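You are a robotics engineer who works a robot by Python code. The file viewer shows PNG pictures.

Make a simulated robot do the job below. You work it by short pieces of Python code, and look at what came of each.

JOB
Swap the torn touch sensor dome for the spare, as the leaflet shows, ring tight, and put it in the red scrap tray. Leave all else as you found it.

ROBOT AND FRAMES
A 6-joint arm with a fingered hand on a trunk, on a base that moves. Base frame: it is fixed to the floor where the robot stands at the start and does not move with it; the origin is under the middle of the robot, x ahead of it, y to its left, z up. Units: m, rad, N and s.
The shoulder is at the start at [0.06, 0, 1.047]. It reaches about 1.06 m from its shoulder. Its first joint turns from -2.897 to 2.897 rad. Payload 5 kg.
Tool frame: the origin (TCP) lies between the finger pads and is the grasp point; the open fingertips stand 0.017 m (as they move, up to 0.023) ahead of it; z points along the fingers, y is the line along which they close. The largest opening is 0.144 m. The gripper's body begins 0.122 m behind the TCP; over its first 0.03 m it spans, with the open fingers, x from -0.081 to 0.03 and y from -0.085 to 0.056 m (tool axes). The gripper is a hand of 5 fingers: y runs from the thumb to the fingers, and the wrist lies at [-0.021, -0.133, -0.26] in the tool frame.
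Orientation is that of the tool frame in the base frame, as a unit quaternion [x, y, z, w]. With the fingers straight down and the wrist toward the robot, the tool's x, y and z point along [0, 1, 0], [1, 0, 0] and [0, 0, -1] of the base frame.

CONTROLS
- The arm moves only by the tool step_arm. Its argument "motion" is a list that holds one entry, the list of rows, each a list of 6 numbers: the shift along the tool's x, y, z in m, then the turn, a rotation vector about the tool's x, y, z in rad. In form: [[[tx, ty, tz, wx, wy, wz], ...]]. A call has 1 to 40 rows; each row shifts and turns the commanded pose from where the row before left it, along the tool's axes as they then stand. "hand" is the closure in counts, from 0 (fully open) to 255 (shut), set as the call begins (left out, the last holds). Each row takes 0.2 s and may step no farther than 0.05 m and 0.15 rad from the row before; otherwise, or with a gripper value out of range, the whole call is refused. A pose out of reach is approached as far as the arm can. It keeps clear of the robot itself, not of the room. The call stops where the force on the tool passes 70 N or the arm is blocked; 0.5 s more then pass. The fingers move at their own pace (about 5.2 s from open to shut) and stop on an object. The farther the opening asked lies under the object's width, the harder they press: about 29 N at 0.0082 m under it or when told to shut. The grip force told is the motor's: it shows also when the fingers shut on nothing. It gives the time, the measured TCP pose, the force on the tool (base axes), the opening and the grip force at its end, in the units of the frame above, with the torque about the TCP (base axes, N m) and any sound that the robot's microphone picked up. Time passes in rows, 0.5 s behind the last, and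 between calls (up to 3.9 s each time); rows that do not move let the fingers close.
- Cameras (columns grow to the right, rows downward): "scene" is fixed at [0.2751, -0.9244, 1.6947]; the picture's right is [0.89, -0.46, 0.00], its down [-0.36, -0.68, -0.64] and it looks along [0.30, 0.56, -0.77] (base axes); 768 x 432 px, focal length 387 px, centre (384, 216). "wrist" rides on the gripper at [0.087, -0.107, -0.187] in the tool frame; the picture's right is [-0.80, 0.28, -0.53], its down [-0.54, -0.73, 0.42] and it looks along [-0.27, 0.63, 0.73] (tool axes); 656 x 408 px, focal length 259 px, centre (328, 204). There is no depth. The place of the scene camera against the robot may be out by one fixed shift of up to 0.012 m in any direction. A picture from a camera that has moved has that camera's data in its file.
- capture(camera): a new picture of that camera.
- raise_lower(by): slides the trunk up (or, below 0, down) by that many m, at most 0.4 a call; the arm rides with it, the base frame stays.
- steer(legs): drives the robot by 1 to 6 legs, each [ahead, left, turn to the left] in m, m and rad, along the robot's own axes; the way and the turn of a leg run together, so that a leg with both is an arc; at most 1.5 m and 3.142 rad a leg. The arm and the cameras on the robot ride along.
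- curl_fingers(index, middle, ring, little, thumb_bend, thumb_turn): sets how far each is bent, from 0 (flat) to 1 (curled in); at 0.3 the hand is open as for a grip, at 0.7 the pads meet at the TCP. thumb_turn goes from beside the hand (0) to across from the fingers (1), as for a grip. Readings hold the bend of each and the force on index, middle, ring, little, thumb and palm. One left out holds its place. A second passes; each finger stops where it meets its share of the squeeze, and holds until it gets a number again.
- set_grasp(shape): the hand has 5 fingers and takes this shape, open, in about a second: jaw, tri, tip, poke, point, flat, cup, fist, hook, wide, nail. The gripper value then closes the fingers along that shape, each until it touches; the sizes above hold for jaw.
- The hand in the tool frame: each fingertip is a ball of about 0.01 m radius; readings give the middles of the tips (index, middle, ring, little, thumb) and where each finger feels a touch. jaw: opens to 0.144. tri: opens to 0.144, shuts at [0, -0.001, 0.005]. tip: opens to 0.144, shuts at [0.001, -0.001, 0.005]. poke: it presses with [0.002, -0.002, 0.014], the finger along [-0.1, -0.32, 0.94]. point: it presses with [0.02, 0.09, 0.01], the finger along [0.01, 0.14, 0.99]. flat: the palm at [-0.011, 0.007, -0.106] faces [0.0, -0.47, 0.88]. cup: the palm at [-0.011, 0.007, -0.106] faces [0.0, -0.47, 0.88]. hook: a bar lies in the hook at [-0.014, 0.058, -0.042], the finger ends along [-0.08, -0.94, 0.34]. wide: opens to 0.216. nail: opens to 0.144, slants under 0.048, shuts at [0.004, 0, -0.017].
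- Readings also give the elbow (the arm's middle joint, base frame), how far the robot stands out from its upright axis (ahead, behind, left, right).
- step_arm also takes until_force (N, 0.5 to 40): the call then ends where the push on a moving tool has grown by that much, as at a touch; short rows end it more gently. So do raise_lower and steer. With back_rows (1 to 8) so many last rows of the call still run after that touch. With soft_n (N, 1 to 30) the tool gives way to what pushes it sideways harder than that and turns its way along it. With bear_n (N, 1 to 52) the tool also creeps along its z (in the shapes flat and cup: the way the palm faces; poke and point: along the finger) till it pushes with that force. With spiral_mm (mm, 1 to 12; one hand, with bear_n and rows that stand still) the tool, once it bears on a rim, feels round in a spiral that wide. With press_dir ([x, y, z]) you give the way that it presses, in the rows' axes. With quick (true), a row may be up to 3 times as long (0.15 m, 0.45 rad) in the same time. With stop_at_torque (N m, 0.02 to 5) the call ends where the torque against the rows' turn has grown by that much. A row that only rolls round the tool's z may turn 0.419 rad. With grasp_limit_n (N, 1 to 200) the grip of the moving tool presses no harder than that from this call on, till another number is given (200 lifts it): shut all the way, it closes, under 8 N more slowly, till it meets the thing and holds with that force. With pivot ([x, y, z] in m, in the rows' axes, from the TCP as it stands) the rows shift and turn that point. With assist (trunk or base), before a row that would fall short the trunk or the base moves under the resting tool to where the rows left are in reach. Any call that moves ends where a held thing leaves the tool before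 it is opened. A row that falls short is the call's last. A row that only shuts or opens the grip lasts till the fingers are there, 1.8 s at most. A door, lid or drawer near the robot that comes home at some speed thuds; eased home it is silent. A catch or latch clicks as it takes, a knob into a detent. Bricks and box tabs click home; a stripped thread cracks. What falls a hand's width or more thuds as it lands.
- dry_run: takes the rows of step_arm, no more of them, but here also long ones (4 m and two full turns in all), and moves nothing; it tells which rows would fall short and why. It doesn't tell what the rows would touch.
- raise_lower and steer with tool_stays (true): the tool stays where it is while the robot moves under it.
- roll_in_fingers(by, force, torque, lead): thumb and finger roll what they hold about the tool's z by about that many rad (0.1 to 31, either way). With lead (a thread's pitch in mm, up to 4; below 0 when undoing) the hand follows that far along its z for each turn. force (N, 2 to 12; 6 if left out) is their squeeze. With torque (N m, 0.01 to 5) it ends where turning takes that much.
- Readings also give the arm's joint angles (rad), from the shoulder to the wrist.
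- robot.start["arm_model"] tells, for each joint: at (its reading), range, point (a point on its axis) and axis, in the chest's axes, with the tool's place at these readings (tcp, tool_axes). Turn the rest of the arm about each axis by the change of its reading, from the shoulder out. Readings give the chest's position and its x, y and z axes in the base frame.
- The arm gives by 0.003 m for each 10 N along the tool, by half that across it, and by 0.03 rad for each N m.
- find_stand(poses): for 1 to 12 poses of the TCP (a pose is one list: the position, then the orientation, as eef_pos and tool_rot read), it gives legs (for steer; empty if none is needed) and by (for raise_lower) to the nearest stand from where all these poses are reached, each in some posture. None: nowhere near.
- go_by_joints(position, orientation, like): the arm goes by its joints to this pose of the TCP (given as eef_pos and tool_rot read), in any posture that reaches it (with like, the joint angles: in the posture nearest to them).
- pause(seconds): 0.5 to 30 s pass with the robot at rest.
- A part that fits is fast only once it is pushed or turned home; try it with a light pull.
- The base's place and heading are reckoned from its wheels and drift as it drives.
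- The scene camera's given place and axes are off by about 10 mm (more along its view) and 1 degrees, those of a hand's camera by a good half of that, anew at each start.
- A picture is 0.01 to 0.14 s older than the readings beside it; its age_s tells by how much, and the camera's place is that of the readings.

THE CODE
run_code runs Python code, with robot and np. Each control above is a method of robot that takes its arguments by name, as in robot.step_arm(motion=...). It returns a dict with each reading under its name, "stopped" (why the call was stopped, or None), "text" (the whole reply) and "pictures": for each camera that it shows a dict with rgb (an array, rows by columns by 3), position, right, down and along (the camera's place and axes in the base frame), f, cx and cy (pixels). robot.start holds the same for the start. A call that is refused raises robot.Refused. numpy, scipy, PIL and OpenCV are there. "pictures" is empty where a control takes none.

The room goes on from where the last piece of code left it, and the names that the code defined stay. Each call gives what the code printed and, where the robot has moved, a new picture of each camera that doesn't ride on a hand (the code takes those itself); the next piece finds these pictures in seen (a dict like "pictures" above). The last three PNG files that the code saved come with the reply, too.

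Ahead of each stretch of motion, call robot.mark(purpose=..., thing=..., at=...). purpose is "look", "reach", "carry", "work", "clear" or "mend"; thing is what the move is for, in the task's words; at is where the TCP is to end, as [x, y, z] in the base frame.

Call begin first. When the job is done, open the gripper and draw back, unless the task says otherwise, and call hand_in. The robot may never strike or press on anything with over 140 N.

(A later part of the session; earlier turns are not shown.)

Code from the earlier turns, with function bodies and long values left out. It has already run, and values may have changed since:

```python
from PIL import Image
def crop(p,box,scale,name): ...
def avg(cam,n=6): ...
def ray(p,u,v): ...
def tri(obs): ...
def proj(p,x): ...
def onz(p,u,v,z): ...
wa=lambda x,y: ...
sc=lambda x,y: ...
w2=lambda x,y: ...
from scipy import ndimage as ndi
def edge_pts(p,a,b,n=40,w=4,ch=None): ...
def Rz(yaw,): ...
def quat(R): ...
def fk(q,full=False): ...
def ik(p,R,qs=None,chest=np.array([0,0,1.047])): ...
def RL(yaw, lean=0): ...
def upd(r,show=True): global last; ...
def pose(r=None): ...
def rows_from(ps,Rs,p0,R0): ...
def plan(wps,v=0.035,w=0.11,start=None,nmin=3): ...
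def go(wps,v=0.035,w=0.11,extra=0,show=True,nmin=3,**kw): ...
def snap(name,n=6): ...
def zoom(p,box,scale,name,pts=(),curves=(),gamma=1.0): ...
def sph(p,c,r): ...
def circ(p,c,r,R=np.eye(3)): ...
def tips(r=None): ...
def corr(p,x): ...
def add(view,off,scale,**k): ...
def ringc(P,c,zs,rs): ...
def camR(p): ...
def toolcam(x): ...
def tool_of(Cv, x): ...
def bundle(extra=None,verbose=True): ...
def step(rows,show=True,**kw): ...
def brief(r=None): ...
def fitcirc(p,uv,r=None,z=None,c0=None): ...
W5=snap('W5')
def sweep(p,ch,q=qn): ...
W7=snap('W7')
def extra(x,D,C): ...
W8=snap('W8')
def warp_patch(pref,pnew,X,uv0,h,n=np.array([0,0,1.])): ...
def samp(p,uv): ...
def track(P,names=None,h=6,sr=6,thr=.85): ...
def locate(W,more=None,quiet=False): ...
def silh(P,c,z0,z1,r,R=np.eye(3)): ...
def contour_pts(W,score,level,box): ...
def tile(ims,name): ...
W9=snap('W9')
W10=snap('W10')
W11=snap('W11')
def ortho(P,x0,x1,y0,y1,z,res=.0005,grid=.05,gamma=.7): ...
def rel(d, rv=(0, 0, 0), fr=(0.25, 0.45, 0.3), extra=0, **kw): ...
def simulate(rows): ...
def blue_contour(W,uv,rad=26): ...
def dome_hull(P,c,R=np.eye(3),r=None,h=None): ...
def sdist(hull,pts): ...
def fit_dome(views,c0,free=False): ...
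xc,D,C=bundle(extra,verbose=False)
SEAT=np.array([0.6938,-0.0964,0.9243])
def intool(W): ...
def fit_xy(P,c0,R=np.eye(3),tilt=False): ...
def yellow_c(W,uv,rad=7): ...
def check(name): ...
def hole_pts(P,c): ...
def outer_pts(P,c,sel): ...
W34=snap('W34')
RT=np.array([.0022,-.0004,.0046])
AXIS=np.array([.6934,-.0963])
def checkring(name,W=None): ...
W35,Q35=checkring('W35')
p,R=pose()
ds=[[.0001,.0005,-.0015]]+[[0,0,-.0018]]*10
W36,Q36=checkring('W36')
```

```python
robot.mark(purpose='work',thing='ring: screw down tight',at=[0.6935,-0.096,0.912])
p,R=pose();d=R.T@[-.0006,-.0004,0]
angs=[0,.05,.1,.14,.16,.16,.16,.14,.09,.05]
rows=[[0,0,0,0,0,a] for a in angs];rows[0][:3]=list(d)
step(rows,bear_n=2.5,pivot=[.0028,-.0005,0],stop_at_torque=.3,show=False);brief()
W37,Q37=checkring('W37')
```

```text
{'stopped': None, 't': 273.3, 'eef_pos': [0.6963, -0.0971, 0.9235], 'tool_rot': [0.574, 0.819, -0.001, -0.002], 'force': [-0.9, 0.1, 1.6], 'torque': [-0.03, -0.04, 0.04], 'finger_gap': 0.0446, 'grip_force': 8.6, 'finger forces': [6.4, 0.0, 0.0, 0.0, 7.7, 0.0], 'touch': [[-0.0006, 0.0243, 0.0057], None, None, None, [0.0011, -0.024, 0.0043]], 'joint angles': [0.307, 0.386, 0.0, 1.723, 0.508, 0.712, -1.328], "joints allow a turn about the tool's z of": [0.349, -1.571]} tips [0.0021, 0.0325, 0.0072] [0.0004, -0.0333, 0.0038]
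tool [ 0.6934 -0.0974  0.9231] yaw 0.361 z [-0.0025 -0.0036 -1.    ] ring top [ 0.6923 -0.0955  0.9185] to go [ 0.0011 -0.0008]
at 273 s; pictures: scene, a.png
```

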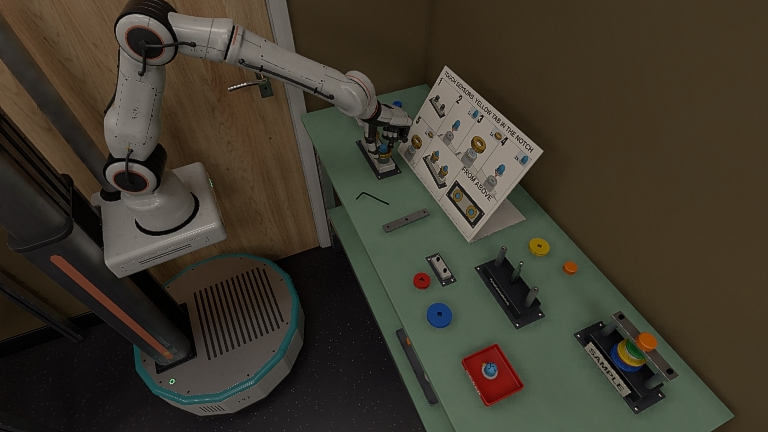

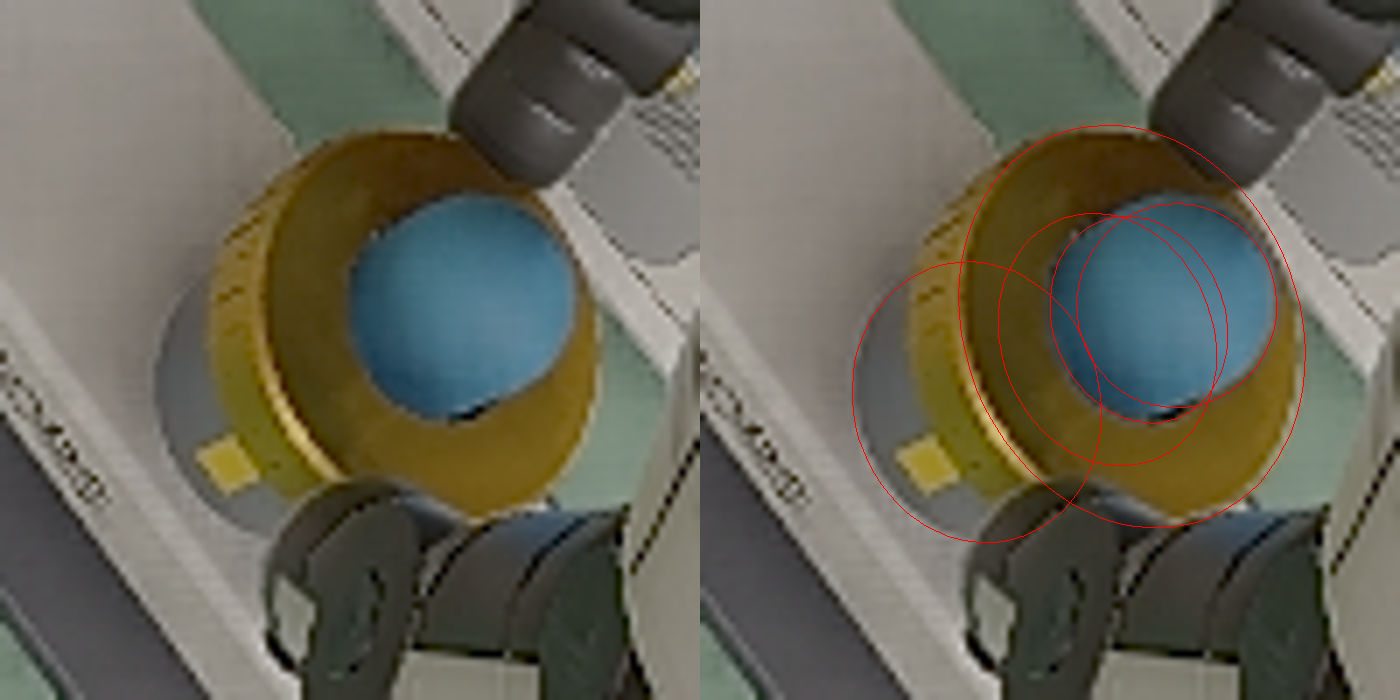

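```python
rows=[[0.]*6]*3+plan([([0.6942,-0.0958,0.9178],Rz(1.42))],w=.14)
step(rows,hand=150,show=False);brief()
W38=snap('W38');Q38=locate(W38)
zoom(Q38,(260,200,380,330),8,'a.png',gamma=.6,curves=ringc(Q38,AXIS,[.9117],[.0247]))
```

```text
{'stopped': None, 't': 277.0, 'eef_pos': [0.6919, -0.0979, 0.9134], 'tool_rot': [0.078, 0.997, -0.002, -0.001], 'force': [0.2, 0.0, 1.0], 'torque': [-0.02, 0.05, -0.05], 'finger_gap': 0.0586, 'grip_force': 0.1, 'finger forces': [0.1, 0.1, 0.0, 0.0, 0.0, 0.0], 'joint angles': [0.351, 0.757, 0.0, 1.154, 0.122, 1.691, -2.445], "joints allow a turn about the tool's z of": [1.396, -0.349]} tips [0.0003, 0.0391, 0.0059] [-0.0004, -0.0408, 0.0044]
marks {'FL': 0.4, 'FR': 0.2, 'BR': 1.3, 'sFL': 0.6, 'sFR': 0.6, 'tA': 0.1, 'tB': 0.5, 'tD': 1.1} tool [ 0.6918 -0.0972  0.9142]
at 277 s; pictures: scene, a.png
```

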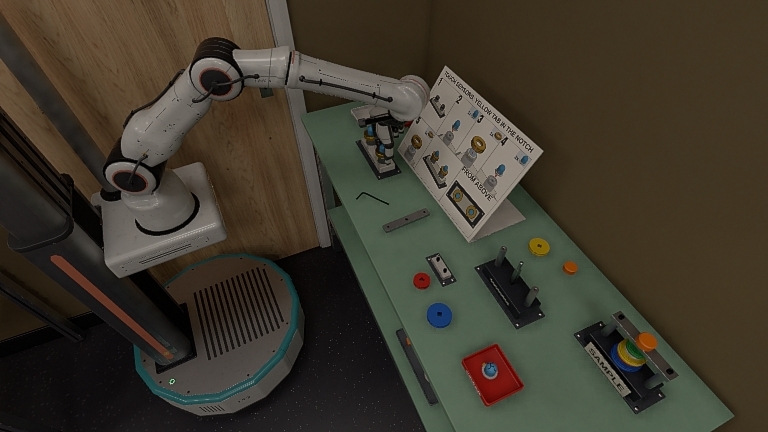

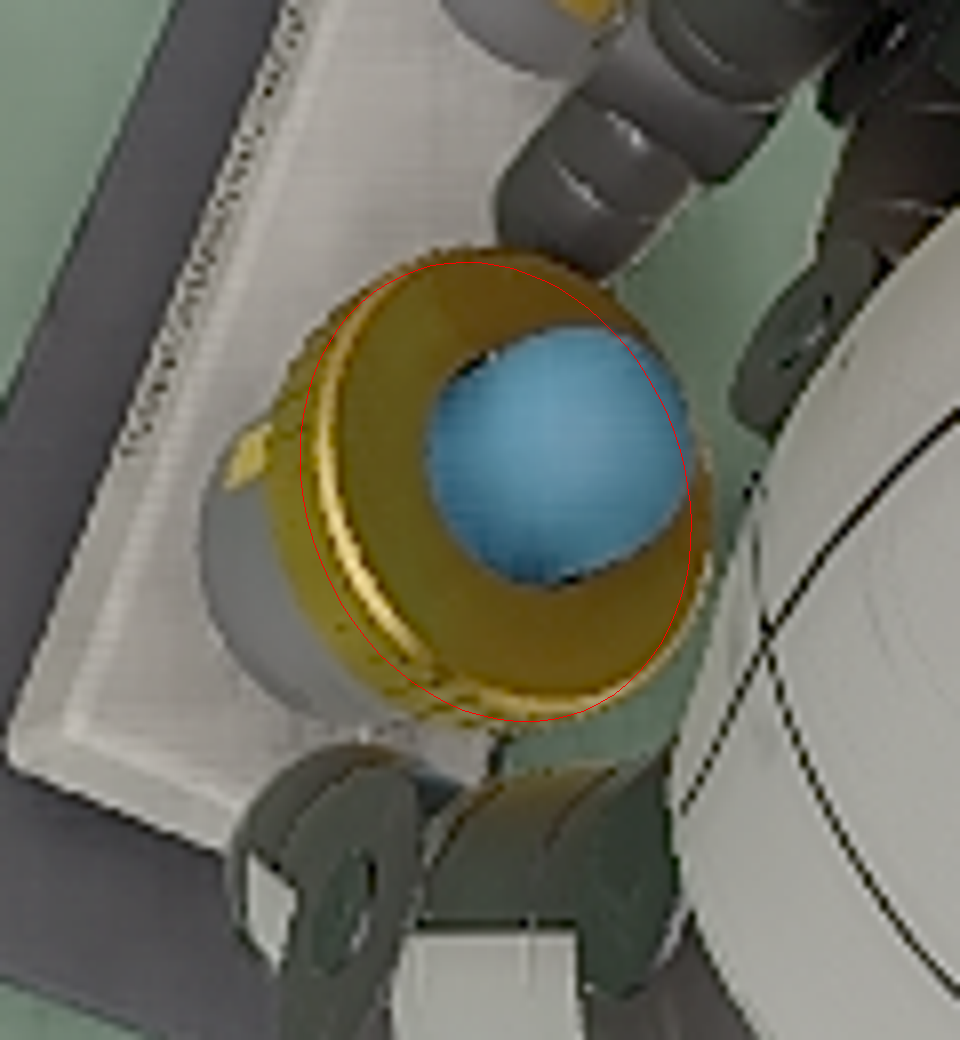

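```python
rel([.0012,.0012,.002],fr=(.5,.5),hand=255,grasp_limit_n=8)
upd(robot.roll_in_fingers(by=7.4,force=9,lead=1.8,torque=0.2))
W39=snap('W39');Q=locate(W39)
zoom(Q,(260,200,380,330),8,'a.png',gamma=.6,curves=ringc(Q,AXIS,[.9117],[.0247]))
```

```text
{'stopped': None, 't': 277.9, 'eef_pos': [0.6941, -0.0959, 0.9168], 'tool_rot': [0.079, 0.997, -0.002, -0.001], 'force': [-0.5, 0.1, 0.4], 'torque': [0.02, -0.02, 0.0], 'finger_gap': 0.0424, 'grip_force': 6.0, 'finger forces': [2.4, 0.1, 0.1, 0.0, 1.9, 0.1], 'touch': [[-0.0001, 0.0239, 0.0064], None, None, None, [-0.0002, -0.0253, 0.0042]], 'joint angles': [0.347, 0.763, 0.0, 1.141, 0.12, 1.698, -2.438], "joints allow a turn about the tool's z of": [1.396, -0.349]} tips [0.0001, 0.0319, 0.0061] [0.0003, -0.0354, 0.0037]
t: 300.3
eef_pos: [0.6938, -0.0968, 0.9144]
tool_rot: [0.079, 0.997, -0.002, -0.001]
force: [0.6, -0.1, -0.4]
torque: [0.02, -0.01, 0.01]
finger_gap: 0.0457
grip_force: 0.0
shape: tip
bend: [0.56, 0.89, 0.91, 0.92, 0.6, 1.0]
finger forces: [0.0, 0.0, 0.0, 0.1, 0.1, 0.0]
fingertips: [[0.012, 0.0344, 0.0072], [-0.0128, -0.0039, -0.0567], [-0.0342, -0.0094, -0.0693], [-0.0514, -0.0114, -0.0797], [-0.0106, -0.0366, 0.0049]]
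joint angles: [0.347, 0.763, 0.0, 1.145, 0.122, 1.693, -2.438]
elbow: [0.3158, -0.0924, 1.2769]
trunk travel left (down, up): [-0.456, 0.134]
robot x, y, heading: [0.0003, -0.0016, 0.0]
stands out: [0.787, 0.319, 0.319, 0.319]
chest position: [0.0005, 0.0002, 1.0472]
chest axes: [[1.0, 0.0, -0.0016], [0.0, 1.0, 0.0002], [0.0016, -0.0002, 1.0]]
fingers rolled: 7.4
strokes: 11
marks {'FL': 0.4, 'FR': 0.8, 'sFR': 0.2, 'sBR': 0.5, 'tA': 0.2, 'tB': 0.1, 'tD': 0.6} tool [ 0.6932 -0.0961  0.9139]
at 300 s; pictures: scene, a.png
```

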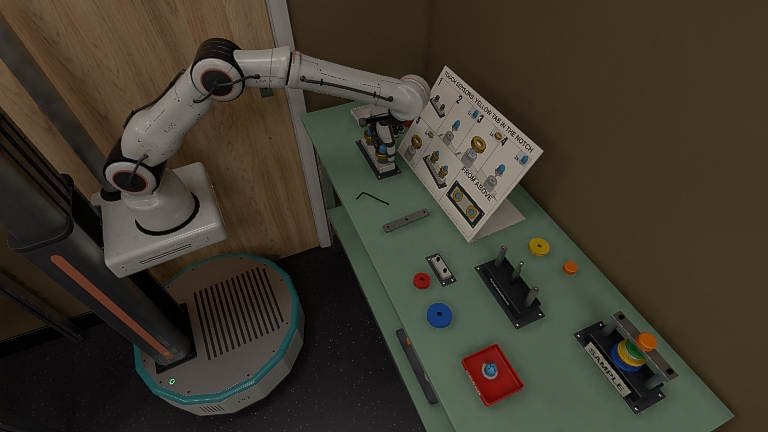

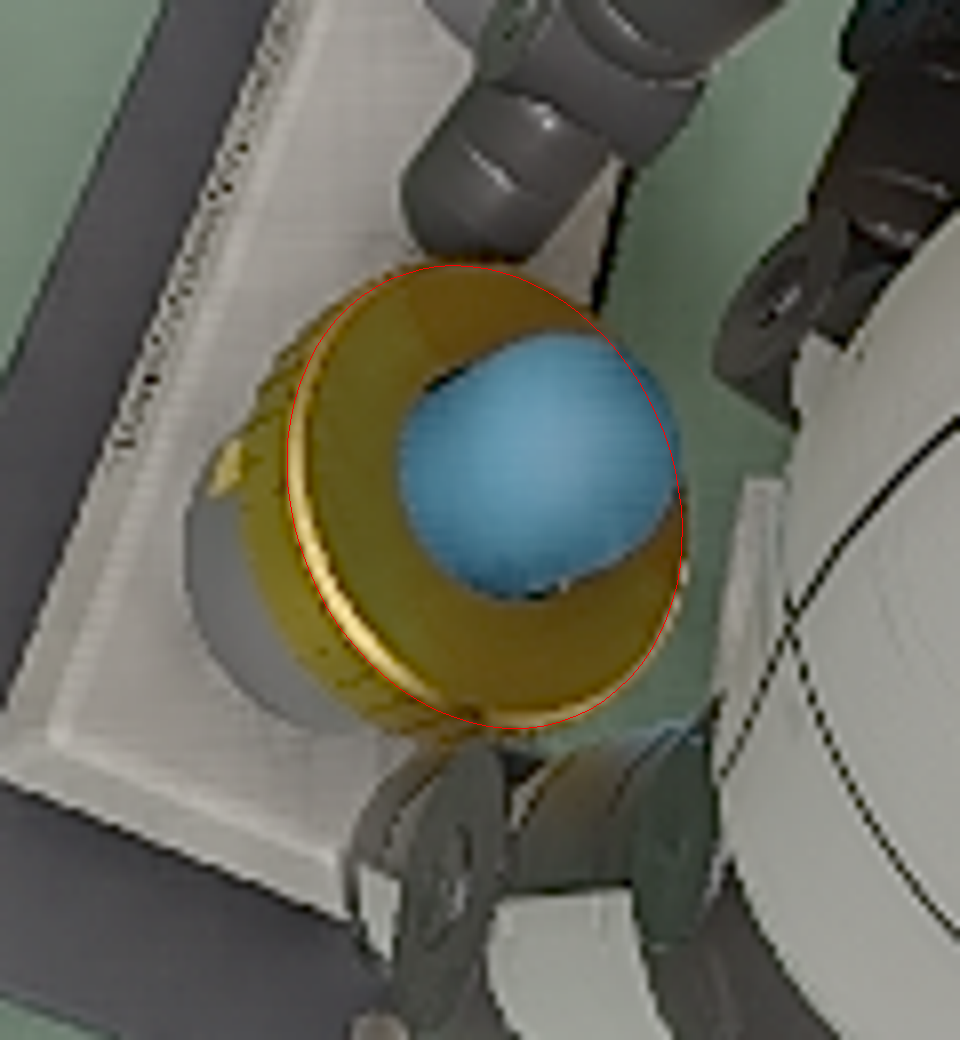

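```python
upd(robot.roll_in_fingers(by=8,force=9,lead=2.2,torque=0.2))
W40=snap('W40');Q=locate(W40)
zoom(Q,(260,200,380,330),8,'a.png',gamma=.6,curves=ringc(Q,AXIS,[.9117],[.0247]))
```

```text
t: 319.5
eef_pos: [0.6931, -0.0956, 0.9124]
tool_rot: [0.079, 0.997, -0.002, -0.001]
force: [-0.9, 0.1, -0.2]
mean force: [0.09, -0.24, 0.03]
torque: [-0.03, 0.04, -0.01]
finger_gap: 0.0557
grip_force: 0.1
shape: tip
bend: [0.54, 0.95, 0.98, 0.99, 0.55, 1.0]
finger forces: [0.0, 0.0, 0.0, 0.0, 0.0, 0.0]
fingertips: [[0.0008, 0.0369, 0.0049], [-0.0127, -0.0046, -0.0712], [-0.0349, -0.0083, -0.085], [-0.052, -0.0093, -0.0926], [0.0006, -0.039, 0.0041]]
joint angles: [0.347, 0.764, 0.0, 1.147, 0.124, 1.691, -2.438]
elbow: [0.3154, -0.0939, 1.2753]
trunk travel left (down, up): [-0.456, 0.134]
robot x, y, heading: [0.0003, -0.0016, 0.0]
stands out: [0.787, 0.319, 0.319, 0.319]
chest position: [0.0005, 0.0002, 1.0472]
chest axes: [[1.0, 0.0, -0.0016], [0.0, 1.0, 0.0002], [0.0016, -0.0002, 1.0]]
fingers rolled: 5.533
strokes: 8
stopped: the twist at the wrist rose to the torque asked for
marks {'FL': 0.4, 'FR': 0.6, 'sFR': 0.5, 'tB': 0.1, 'tD': 0.9} tool [ 0.6929 -0.0959  0.9126]
at 319 s; pictures: scene, a.png
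```

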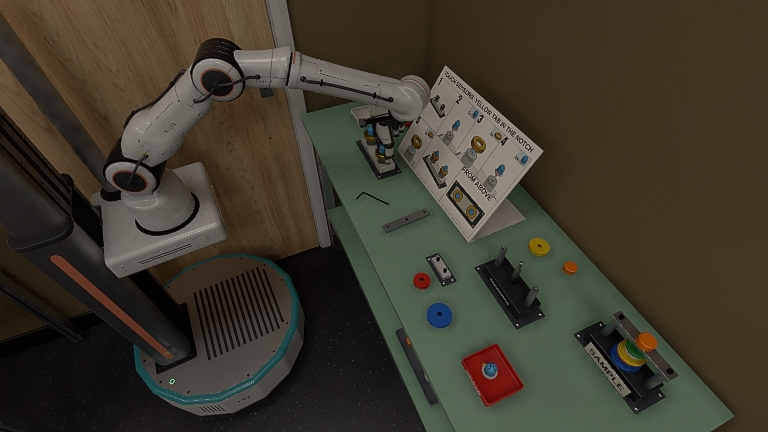

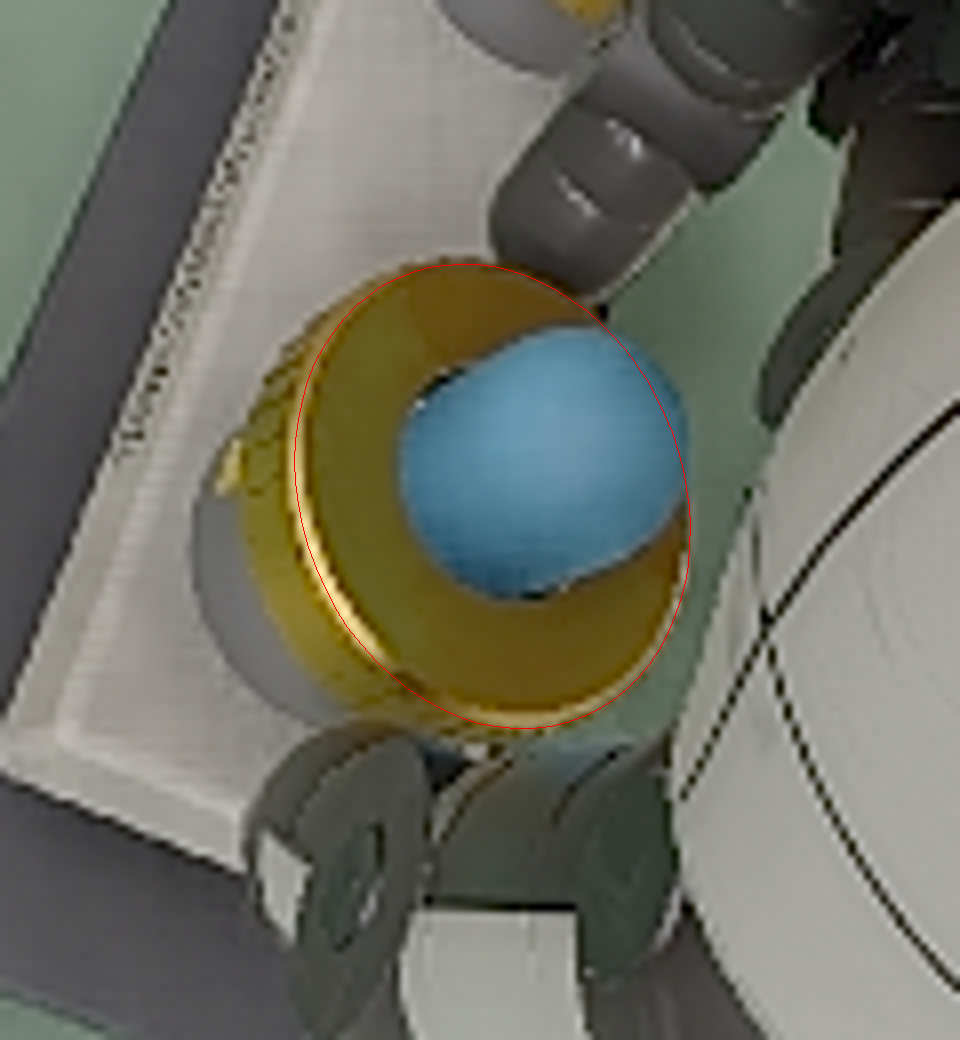

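```python
step([[0]*6],hand=255,grasp_limit_n=14,show=False);brief()
W41=snap('W41',10)
step([[0,0,0,0,0,.02]]*20,stop_at_torque=.32);
W42=snap('W42',10)
Q41=locate(W41);Q42=locate(W42)
for Q in (Q41,Q42):
    p,R=tool_of(Q,xc);print(np.arctan2(R[1,1],R[0,1]))
tile([ortho(Q,AXIS[0]-.04,AXIS[0]+.04,AXIS[1]-.04,AXIS[1]+.04,.906,res=.08/720,grid=0,gamma=.6) for Q in (Q41,Q42)],'a.png')
```

```text
{'stopped': None, 't': 320.8, 'eef_pos': [0.6931, -0.0957, 0.9122], 'tool_rot': [0.079, 0.997, -0.002, -0.001], 'force': [1.0, -0.6, 0.6], 'mean force': [-0.06, -0.16, 0.2], 'torque': [-0.06, 0.01, 0.07], 'finger_gap': 0.0458, 'grip_force': 14.5, 'finger forces': [12.6, 0.0, 0.0, 0.1, 13.0, 0.1], 'touch': [[-0.0021, 0.0258, 0.0045], None, None, None, [0.0005, -0.0246, 0.0044]], 'joint angles': [0.347, 0.764, 0.0, 1.147, 0.124, 1.691, -2.44], "joints allow a turn about the tool's z of": [1.396, -0.349]} tips [0.0002, 0.0325, 0.0049] [-0.0005, -0.0334, 0.0039]
t: 328.2
eef_pos: [0.6935, -0.0955, 0.9124]
tool_rot: [0.268, 0.963, -0.002, 0.001]
force: [0.0, -1.7, -1.0]
torque: [-0.01, 0.0, 0.28]
finger_gap: 0.0453
grip_force: 13.8
shape: tip
bend: [0.58, 1.0, 1.0, 1.0, 0.58, 1.0]
finger forces: [12.4, 0.0, 0.1, 0.0, 13.3, 0.0]
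fingertips: [[0.0005, 0.031, 0.0045], [-0.0122, -0.0029, -0.0842], [-0.0348, -0.006, -0.0929], [-0.0522, -0.0085, -0.0996], [-0.0005, -0.0334, 0.0039]]
touch: [[0.0004, 0.0243, 0.0046], -, -, -, [0.0006, -0.0257, 0.0045]]
joint angles: [0.361, 0.607, 0.0, 1.403, 0.347, 1.312, -2.079]
elbow: [0.2772, -0.0816, 1.3137]
joints allow a turn about the tool's z of: [0.873, -0.873]
trunk travel left (down, up): [-0.456, 0.134]
robot x, y, heading: [0.0003, -0.0016, 0.0]
stands out: [0.787, 0.319, 0.319, 0.319]
chest position: [0.0004, 0.0001, 1.0472]
chest axes: [[1.0, 0.0, -0.0014], [0.0, 1.0, 0.0002], [0.0014, -0.0002, 1.0]]
marks {'FL': 0.5, 'FR': 1.2, 'sFR': 0.1, 'sBR': 0.6, 'tA': 0.2, 'tB': 0.5, 'tD': 0.7, 'hex2': 0.4} tool [ 0.6929 -0.0963  0.9125]
marks {'FL': 0.3, 'FR': 0.1, 'sFL': 0.3, 'sFR': 0.2, 'blue': 0.3, 'tA': 0.3, 'tB': 0.3, 'tC': 0.6, 'tD': 0.3} tool [ 0.6937 -0.0959  0.9125]
1.4165879055245083
1.0317813893287862
at 328 s; pictures: scene, a.png
```

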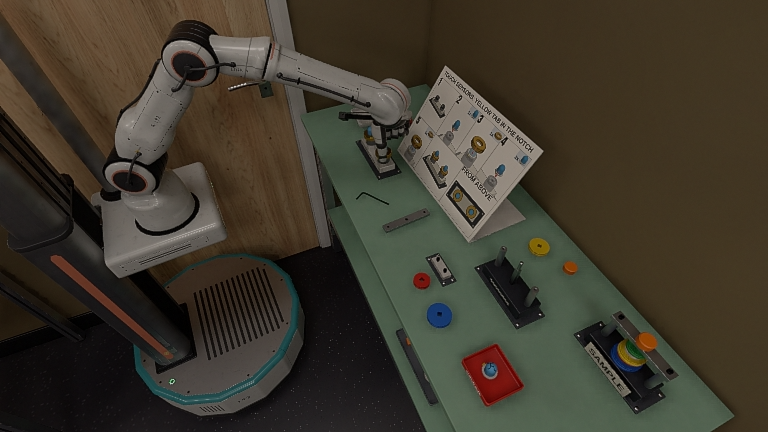

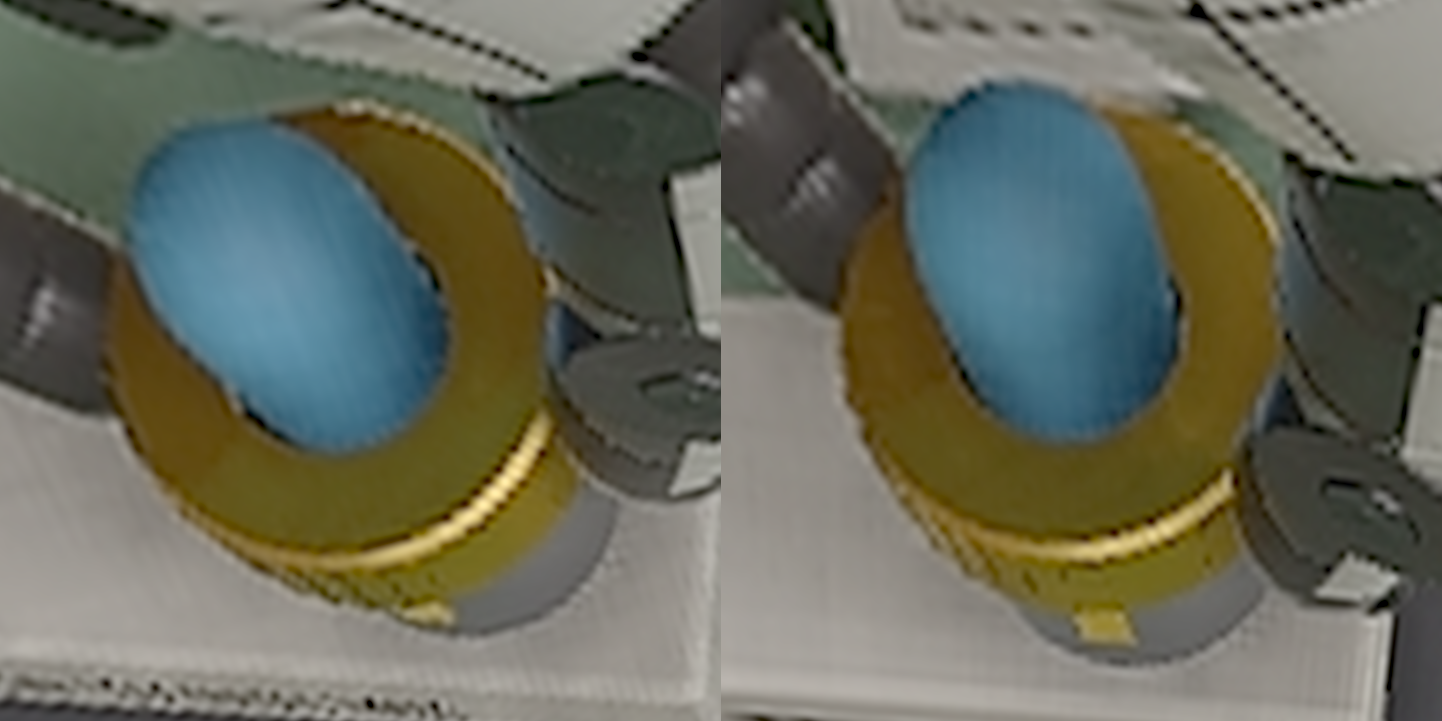

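```python
def unwrap(Q,c,ztop=.9115):
    th=np.radians(np.arange(100,290,.125));z=np.arange(ztop+.001,ztop-.015,-.0001)
    TH,Z=np.meshgrid(th,z);X=np.stack([c[0]+.0249*np.cos(TH),c[1]+.0249*np.sin(TH),Z],-1)
    uv=proj(Q,X)
    a=np.stack([ndi.map_coordinates(Q['rgb'][...,k].astype(np.float32),[uv[...,1]-.5,uv[...,0]-.5],order=3) for k in range(3)],-1).clip(0,255)
    return (255*(a/255)**.55).astype(np.uint8)
Q5=locate(W5,quiet=True);Q40=locate(W40,quiet=True)
Image.fromarray(np.vstack([unwrap(Q,AXIS) for Q in (Q5,C['W7'],Q40,Q41,Q42)])).save('a.png')
tile([zoom(w,(280,225,330,295),11,None,gamma=.55) for w in (W7,W41,W42)],'b.png')
upd(robot.pause(seconds=.5),False);brief()
```

```text
{'stopped': None, 't': 328.7, 'eef_pos': [0.6934, -0.0954, 0.9124], 'tool_rot': [0.269, 0.963, -0.002, 0.0], 'force': [0.1, -1.1, 0.5], 'mean force': [-0.08, -1.26, -0.07], 'torque': [0.0, -0.01, 0.32], 'finger_gap': 0.0453, 'grip_force': 14.1, 'finger forces': [12.2, 0.1, 0.0, 0.0, 13.5, 0.0], 'touch': [[-0.0003, 0.0232, 0.0055], None, None, None, [-0.0003, -0.025, 0.0043]], 'joint angles': [0.36, 0.607, 0.0, 1.405, 0.349, 1.311, -2.079]} tips [0.0005, 0.031, 0.0045] [-0.0005, -0.0334, 0.0039]
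at 329 s; pictures: scene, a.png, b.png
```

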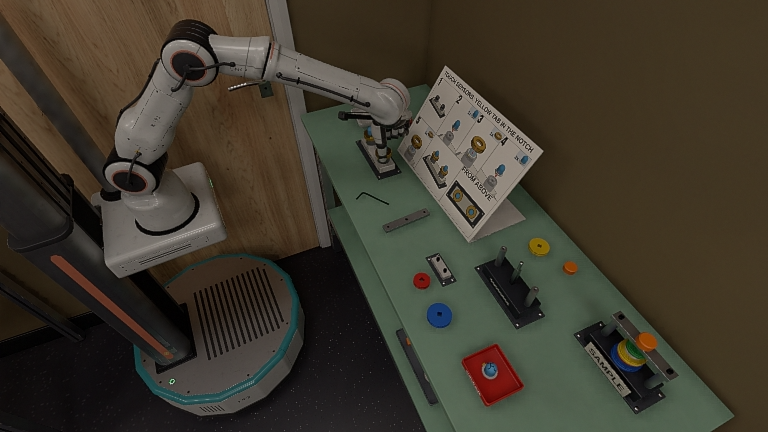

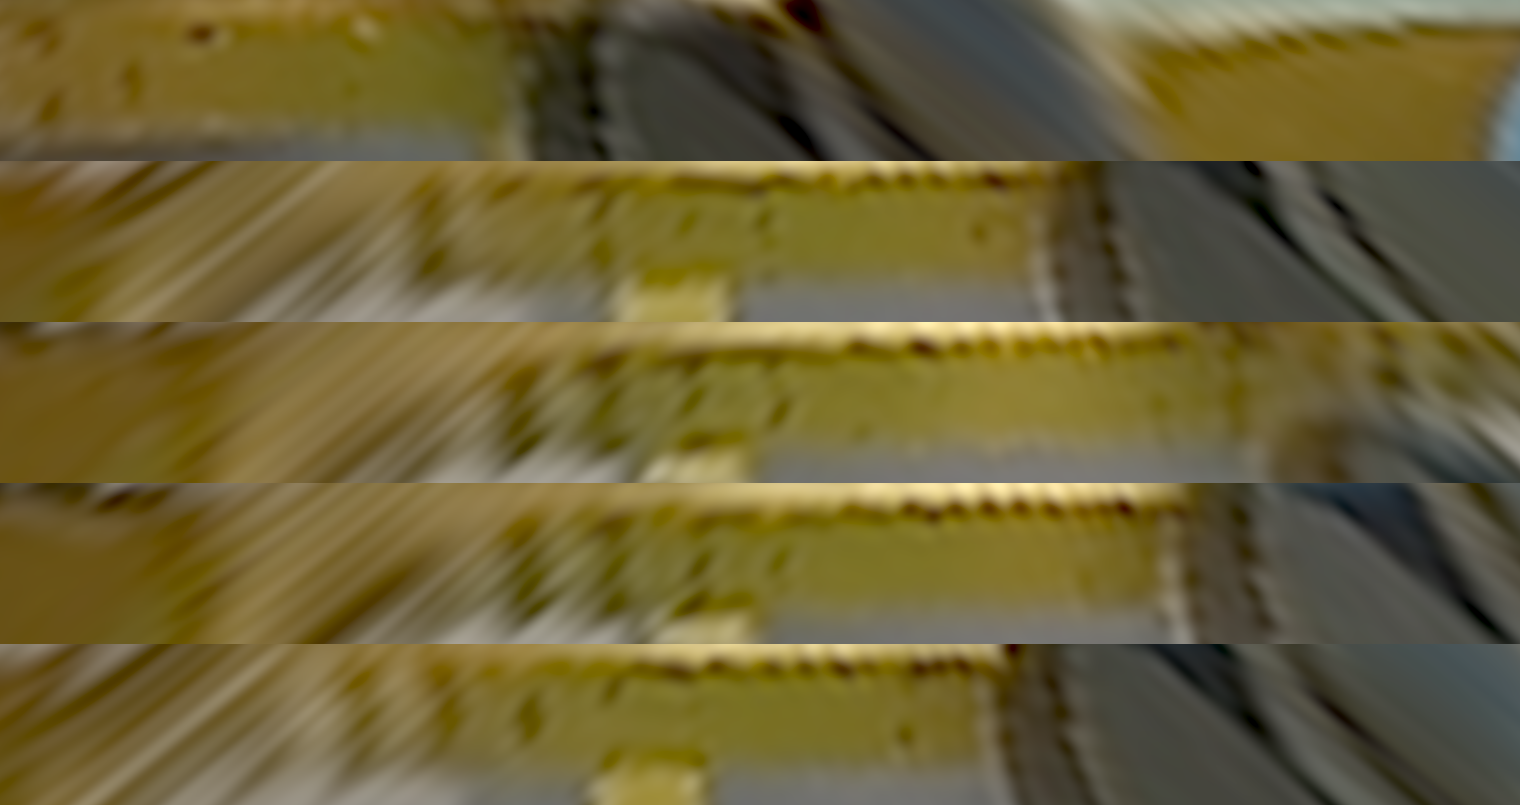

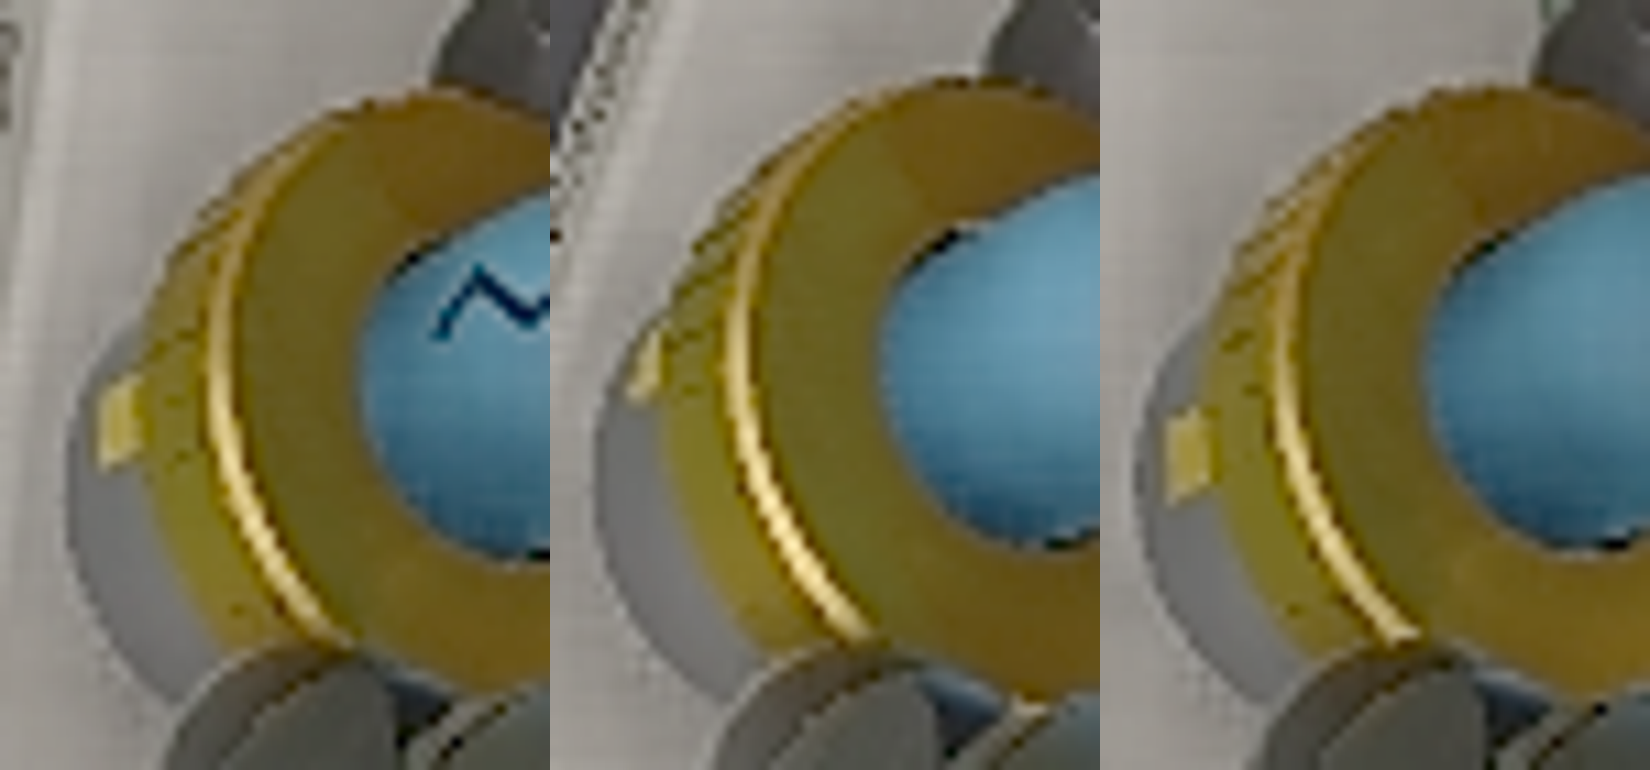

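```python
step([[0,0,0,0,0,.0225]]*4,stop_at_torque=.15)
W43=snap('W43',10);Q43=locate(W43)
p,R=tool_of(Q43,xc);print(np.arctan2(R[1,1],R[0,1]))
Image.fromarray(np.vstack([unwrap(Q,AXIS) for Q in (Q41,Q42,Q43)])).save('a.png')
tile([zoom(w,(280,225,330,295),11,None,gamma=.55) for w in (W41,W42,W43)],'b.png')
```

```text
t: 329.9
eef_pos: [0.6936, -0.0956, 0.9124]
tool_rot: [0.312, 0.95, -0.001, 0.001]
force: [0.4, -1.4, 0.1]
torque: [-0.04, 0.03, 0.34]
finger_gap: 0.0455
grip_force: 14.0
shape: tip
bend: [0.58, 1.0, 1.0, 1.0, 0.58, 1.0]
finger forces: [12.7, 0.0, 0.0, 0.0, 13.6, 0.0]
fingertips: [[0.0005, 0.031, 0.0045], [-0.0122, -0.0029, -0.0842], [-0.0348, -0.006, -0.0929], [-0.0522, -0.0085, -0.0996], [-0.0005, -0.0334, 0.0039]]
touch: [[0.0003, 0.0238, 0.0051], -, -, -, [0.0006, -0.0246, 0.0046]]
joint angles: [0.361, 0.574, 0.0, 1.459, 0.396, 1.225, -1.995]
elbow: [0.2711, -0.0818, 1.324]
joints allow a turn about the tool's z of: [0.873, -0.873]
trunk travel left (down, up): [-0.456, 0.134]
robot x, y, heading: [0.0003, -0.0016, 0.0]
stands out: [0.785, 0.319, 0.319, 0.319]
chest position: [0.0003, 0.0002, 1.0472]
chest axes: [[1.0, 0.0, -0.0013], [0.0, 1.0, 0.0002], [0.0013, -0.0002, 1.0]]
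marks {'FL': 0.6, 'FR': 0.1, 'sFL': 0.5, 'sFR': 0.1, 'red': 0.3, 'blue': 0.5, 'tB': 0.7, 'tC': 0.4, 'tD': 0.7} tool [ 0.6934 -0.0958  0.9132]
0.9355796276997871
at 330 s; pictures: scene, a.png, b.png
```

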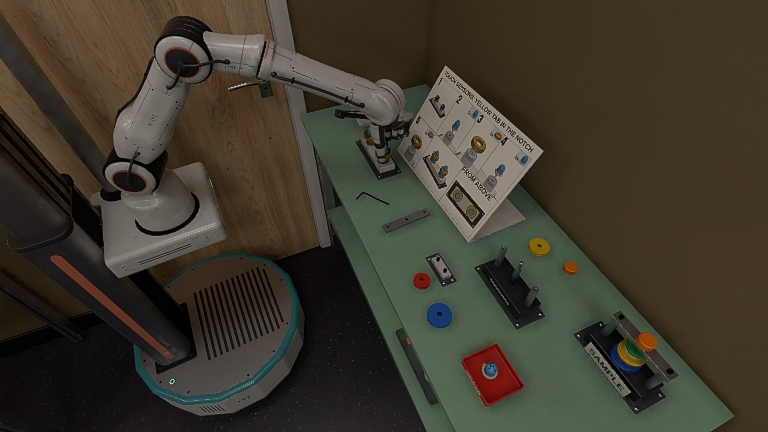

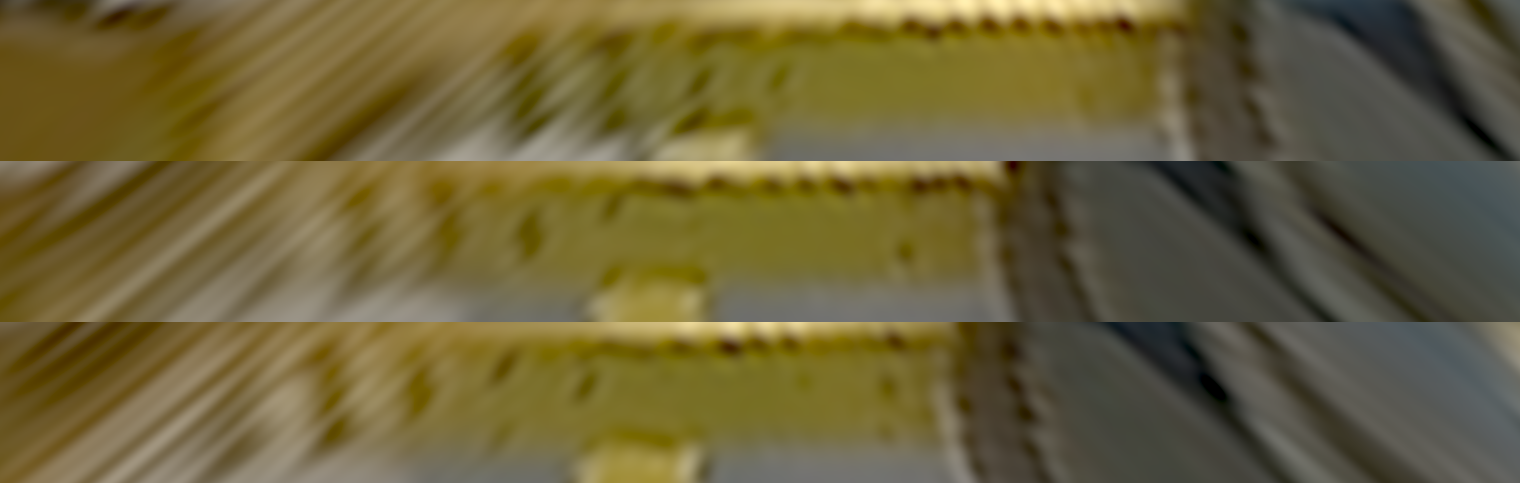

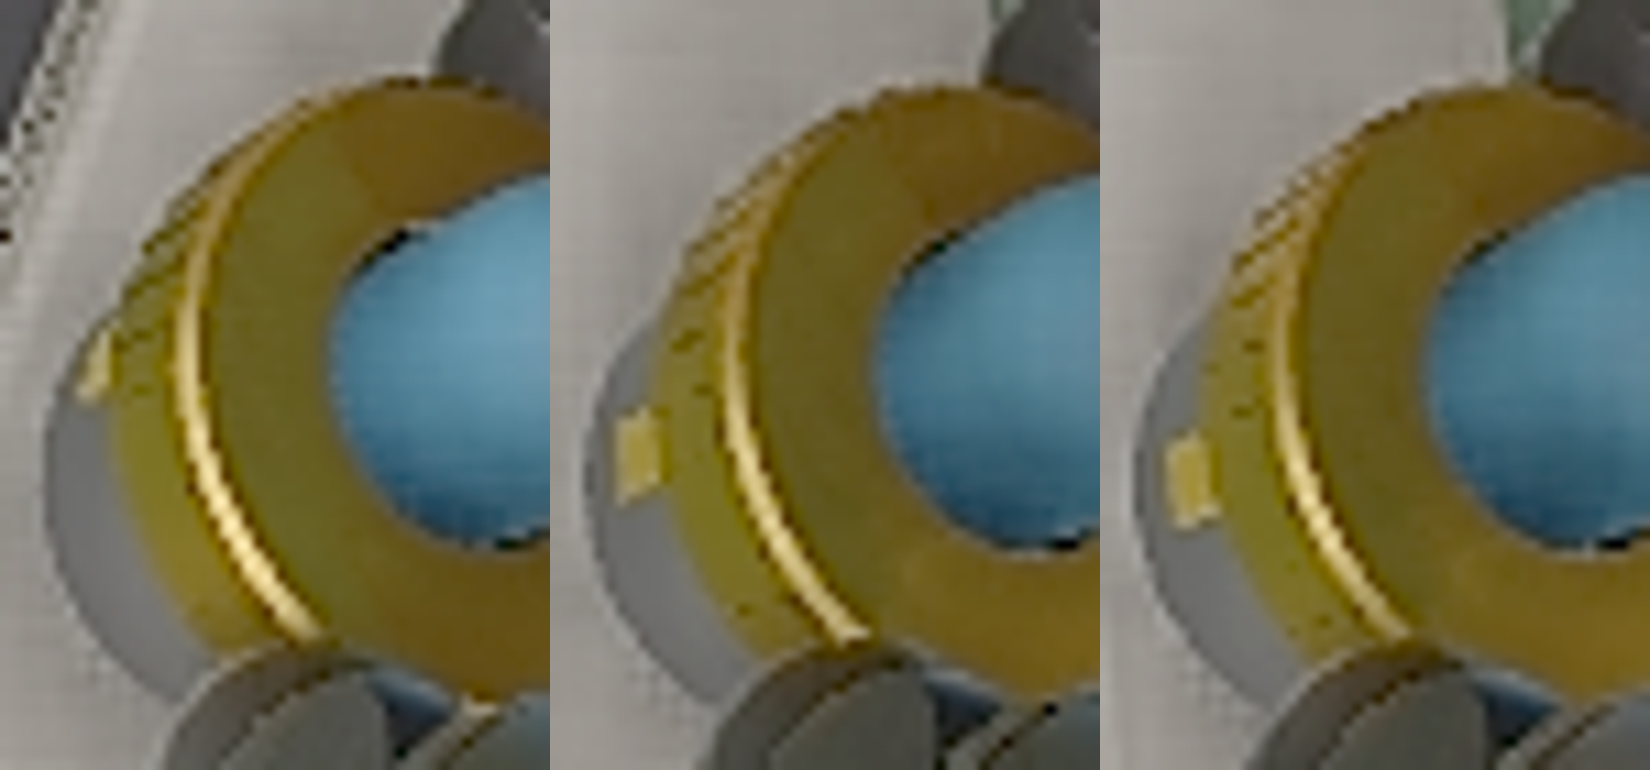

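```python
step([[0]*6]+[[0,0,0,0,0,.026]]*10,hand=255,grasp_limit_n=20,stop_at_torque=.17)
W44=snap('W44',10);Q44=locate(W44)
p,R=tool_of(Q44,xc);print(np.arctan2(R[1,1],R[0,1]))
Image.fromarray(np.vstack([unwrap(Q,AXIS) for Q in (Q42,Q43,Q44)])).save('a.png')
tile([zoom(w,(280,225,330,295),11,None,gamma=.55) for w in (W42,W43,W44)],'b.png')
```

```text
t: 332.7
eef_pos: [0.6926, -0.0951, 0.9126]
tool_rot: [0.396, 0.918, 0.0, -0.001]
force: [1.0, -1.6, 0.2]
torque: [0.02, -0.02, 0.46]
finger_gap: 0.0428
grip_force: 20.5
shape: tip
bend: [0.58, 1.0, 1.0, 1.0, 0.59, 1.0]
finger forces: [19.5, 0.0, 0.0, 0.0, 20.8, 0.0]
fingertips: [[0.0005, 0.031, 0.0045], [-0.0122, -0.0029, -0.0842], [-0.0348, -0.006, -0.0929], [-0.0522, -0.0085, -0.0996], [-0.0015, -0.0328, 0.0039]]
touch: [[-0.0008, 0.0244, 0.005], -, -, -, [0.0004, -0.0251, 0.0038]]
joint angles: [0.351, 0.51, 0.0, 1.56, 0.468, 1.058, -1.82]
elbow: [0.2538, -0.0691, 1.3357]
joints allow a turn about the tool's z of: [0.698, -1.047]
trunk travel left (down, up): [-0.456, 0.134]
robot x, y, heading: [0.0003, -0.0016, 0.0]
stands out: [0.778, 0.319, 0.319, 0.319]
chest position: [0.0003, 0.0002, 1.0472]
chest axes: [[1.0, 0.0, -0.0013], [0.0, 1.0, 0.0002], [0.0013, -0.0002, 1.0]]
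stopped in row 10: the torque grew by the amount asked; the commanded pose is now the measured one
marks {'FL': 0.2, 'FR': 0.8, 'sFL': 0.2, 'sFR': 0.4, 'red': 0.0, 'blue': 0.2, 'tA': 0.2, 'tB': 0.2, 'tC': 0.1, 'tD': 0.2} tool [ 0.6922 -0.0953  0.9135]
0.7547786570180738
at 333 s; pictures: scene, a.png, b.png
```

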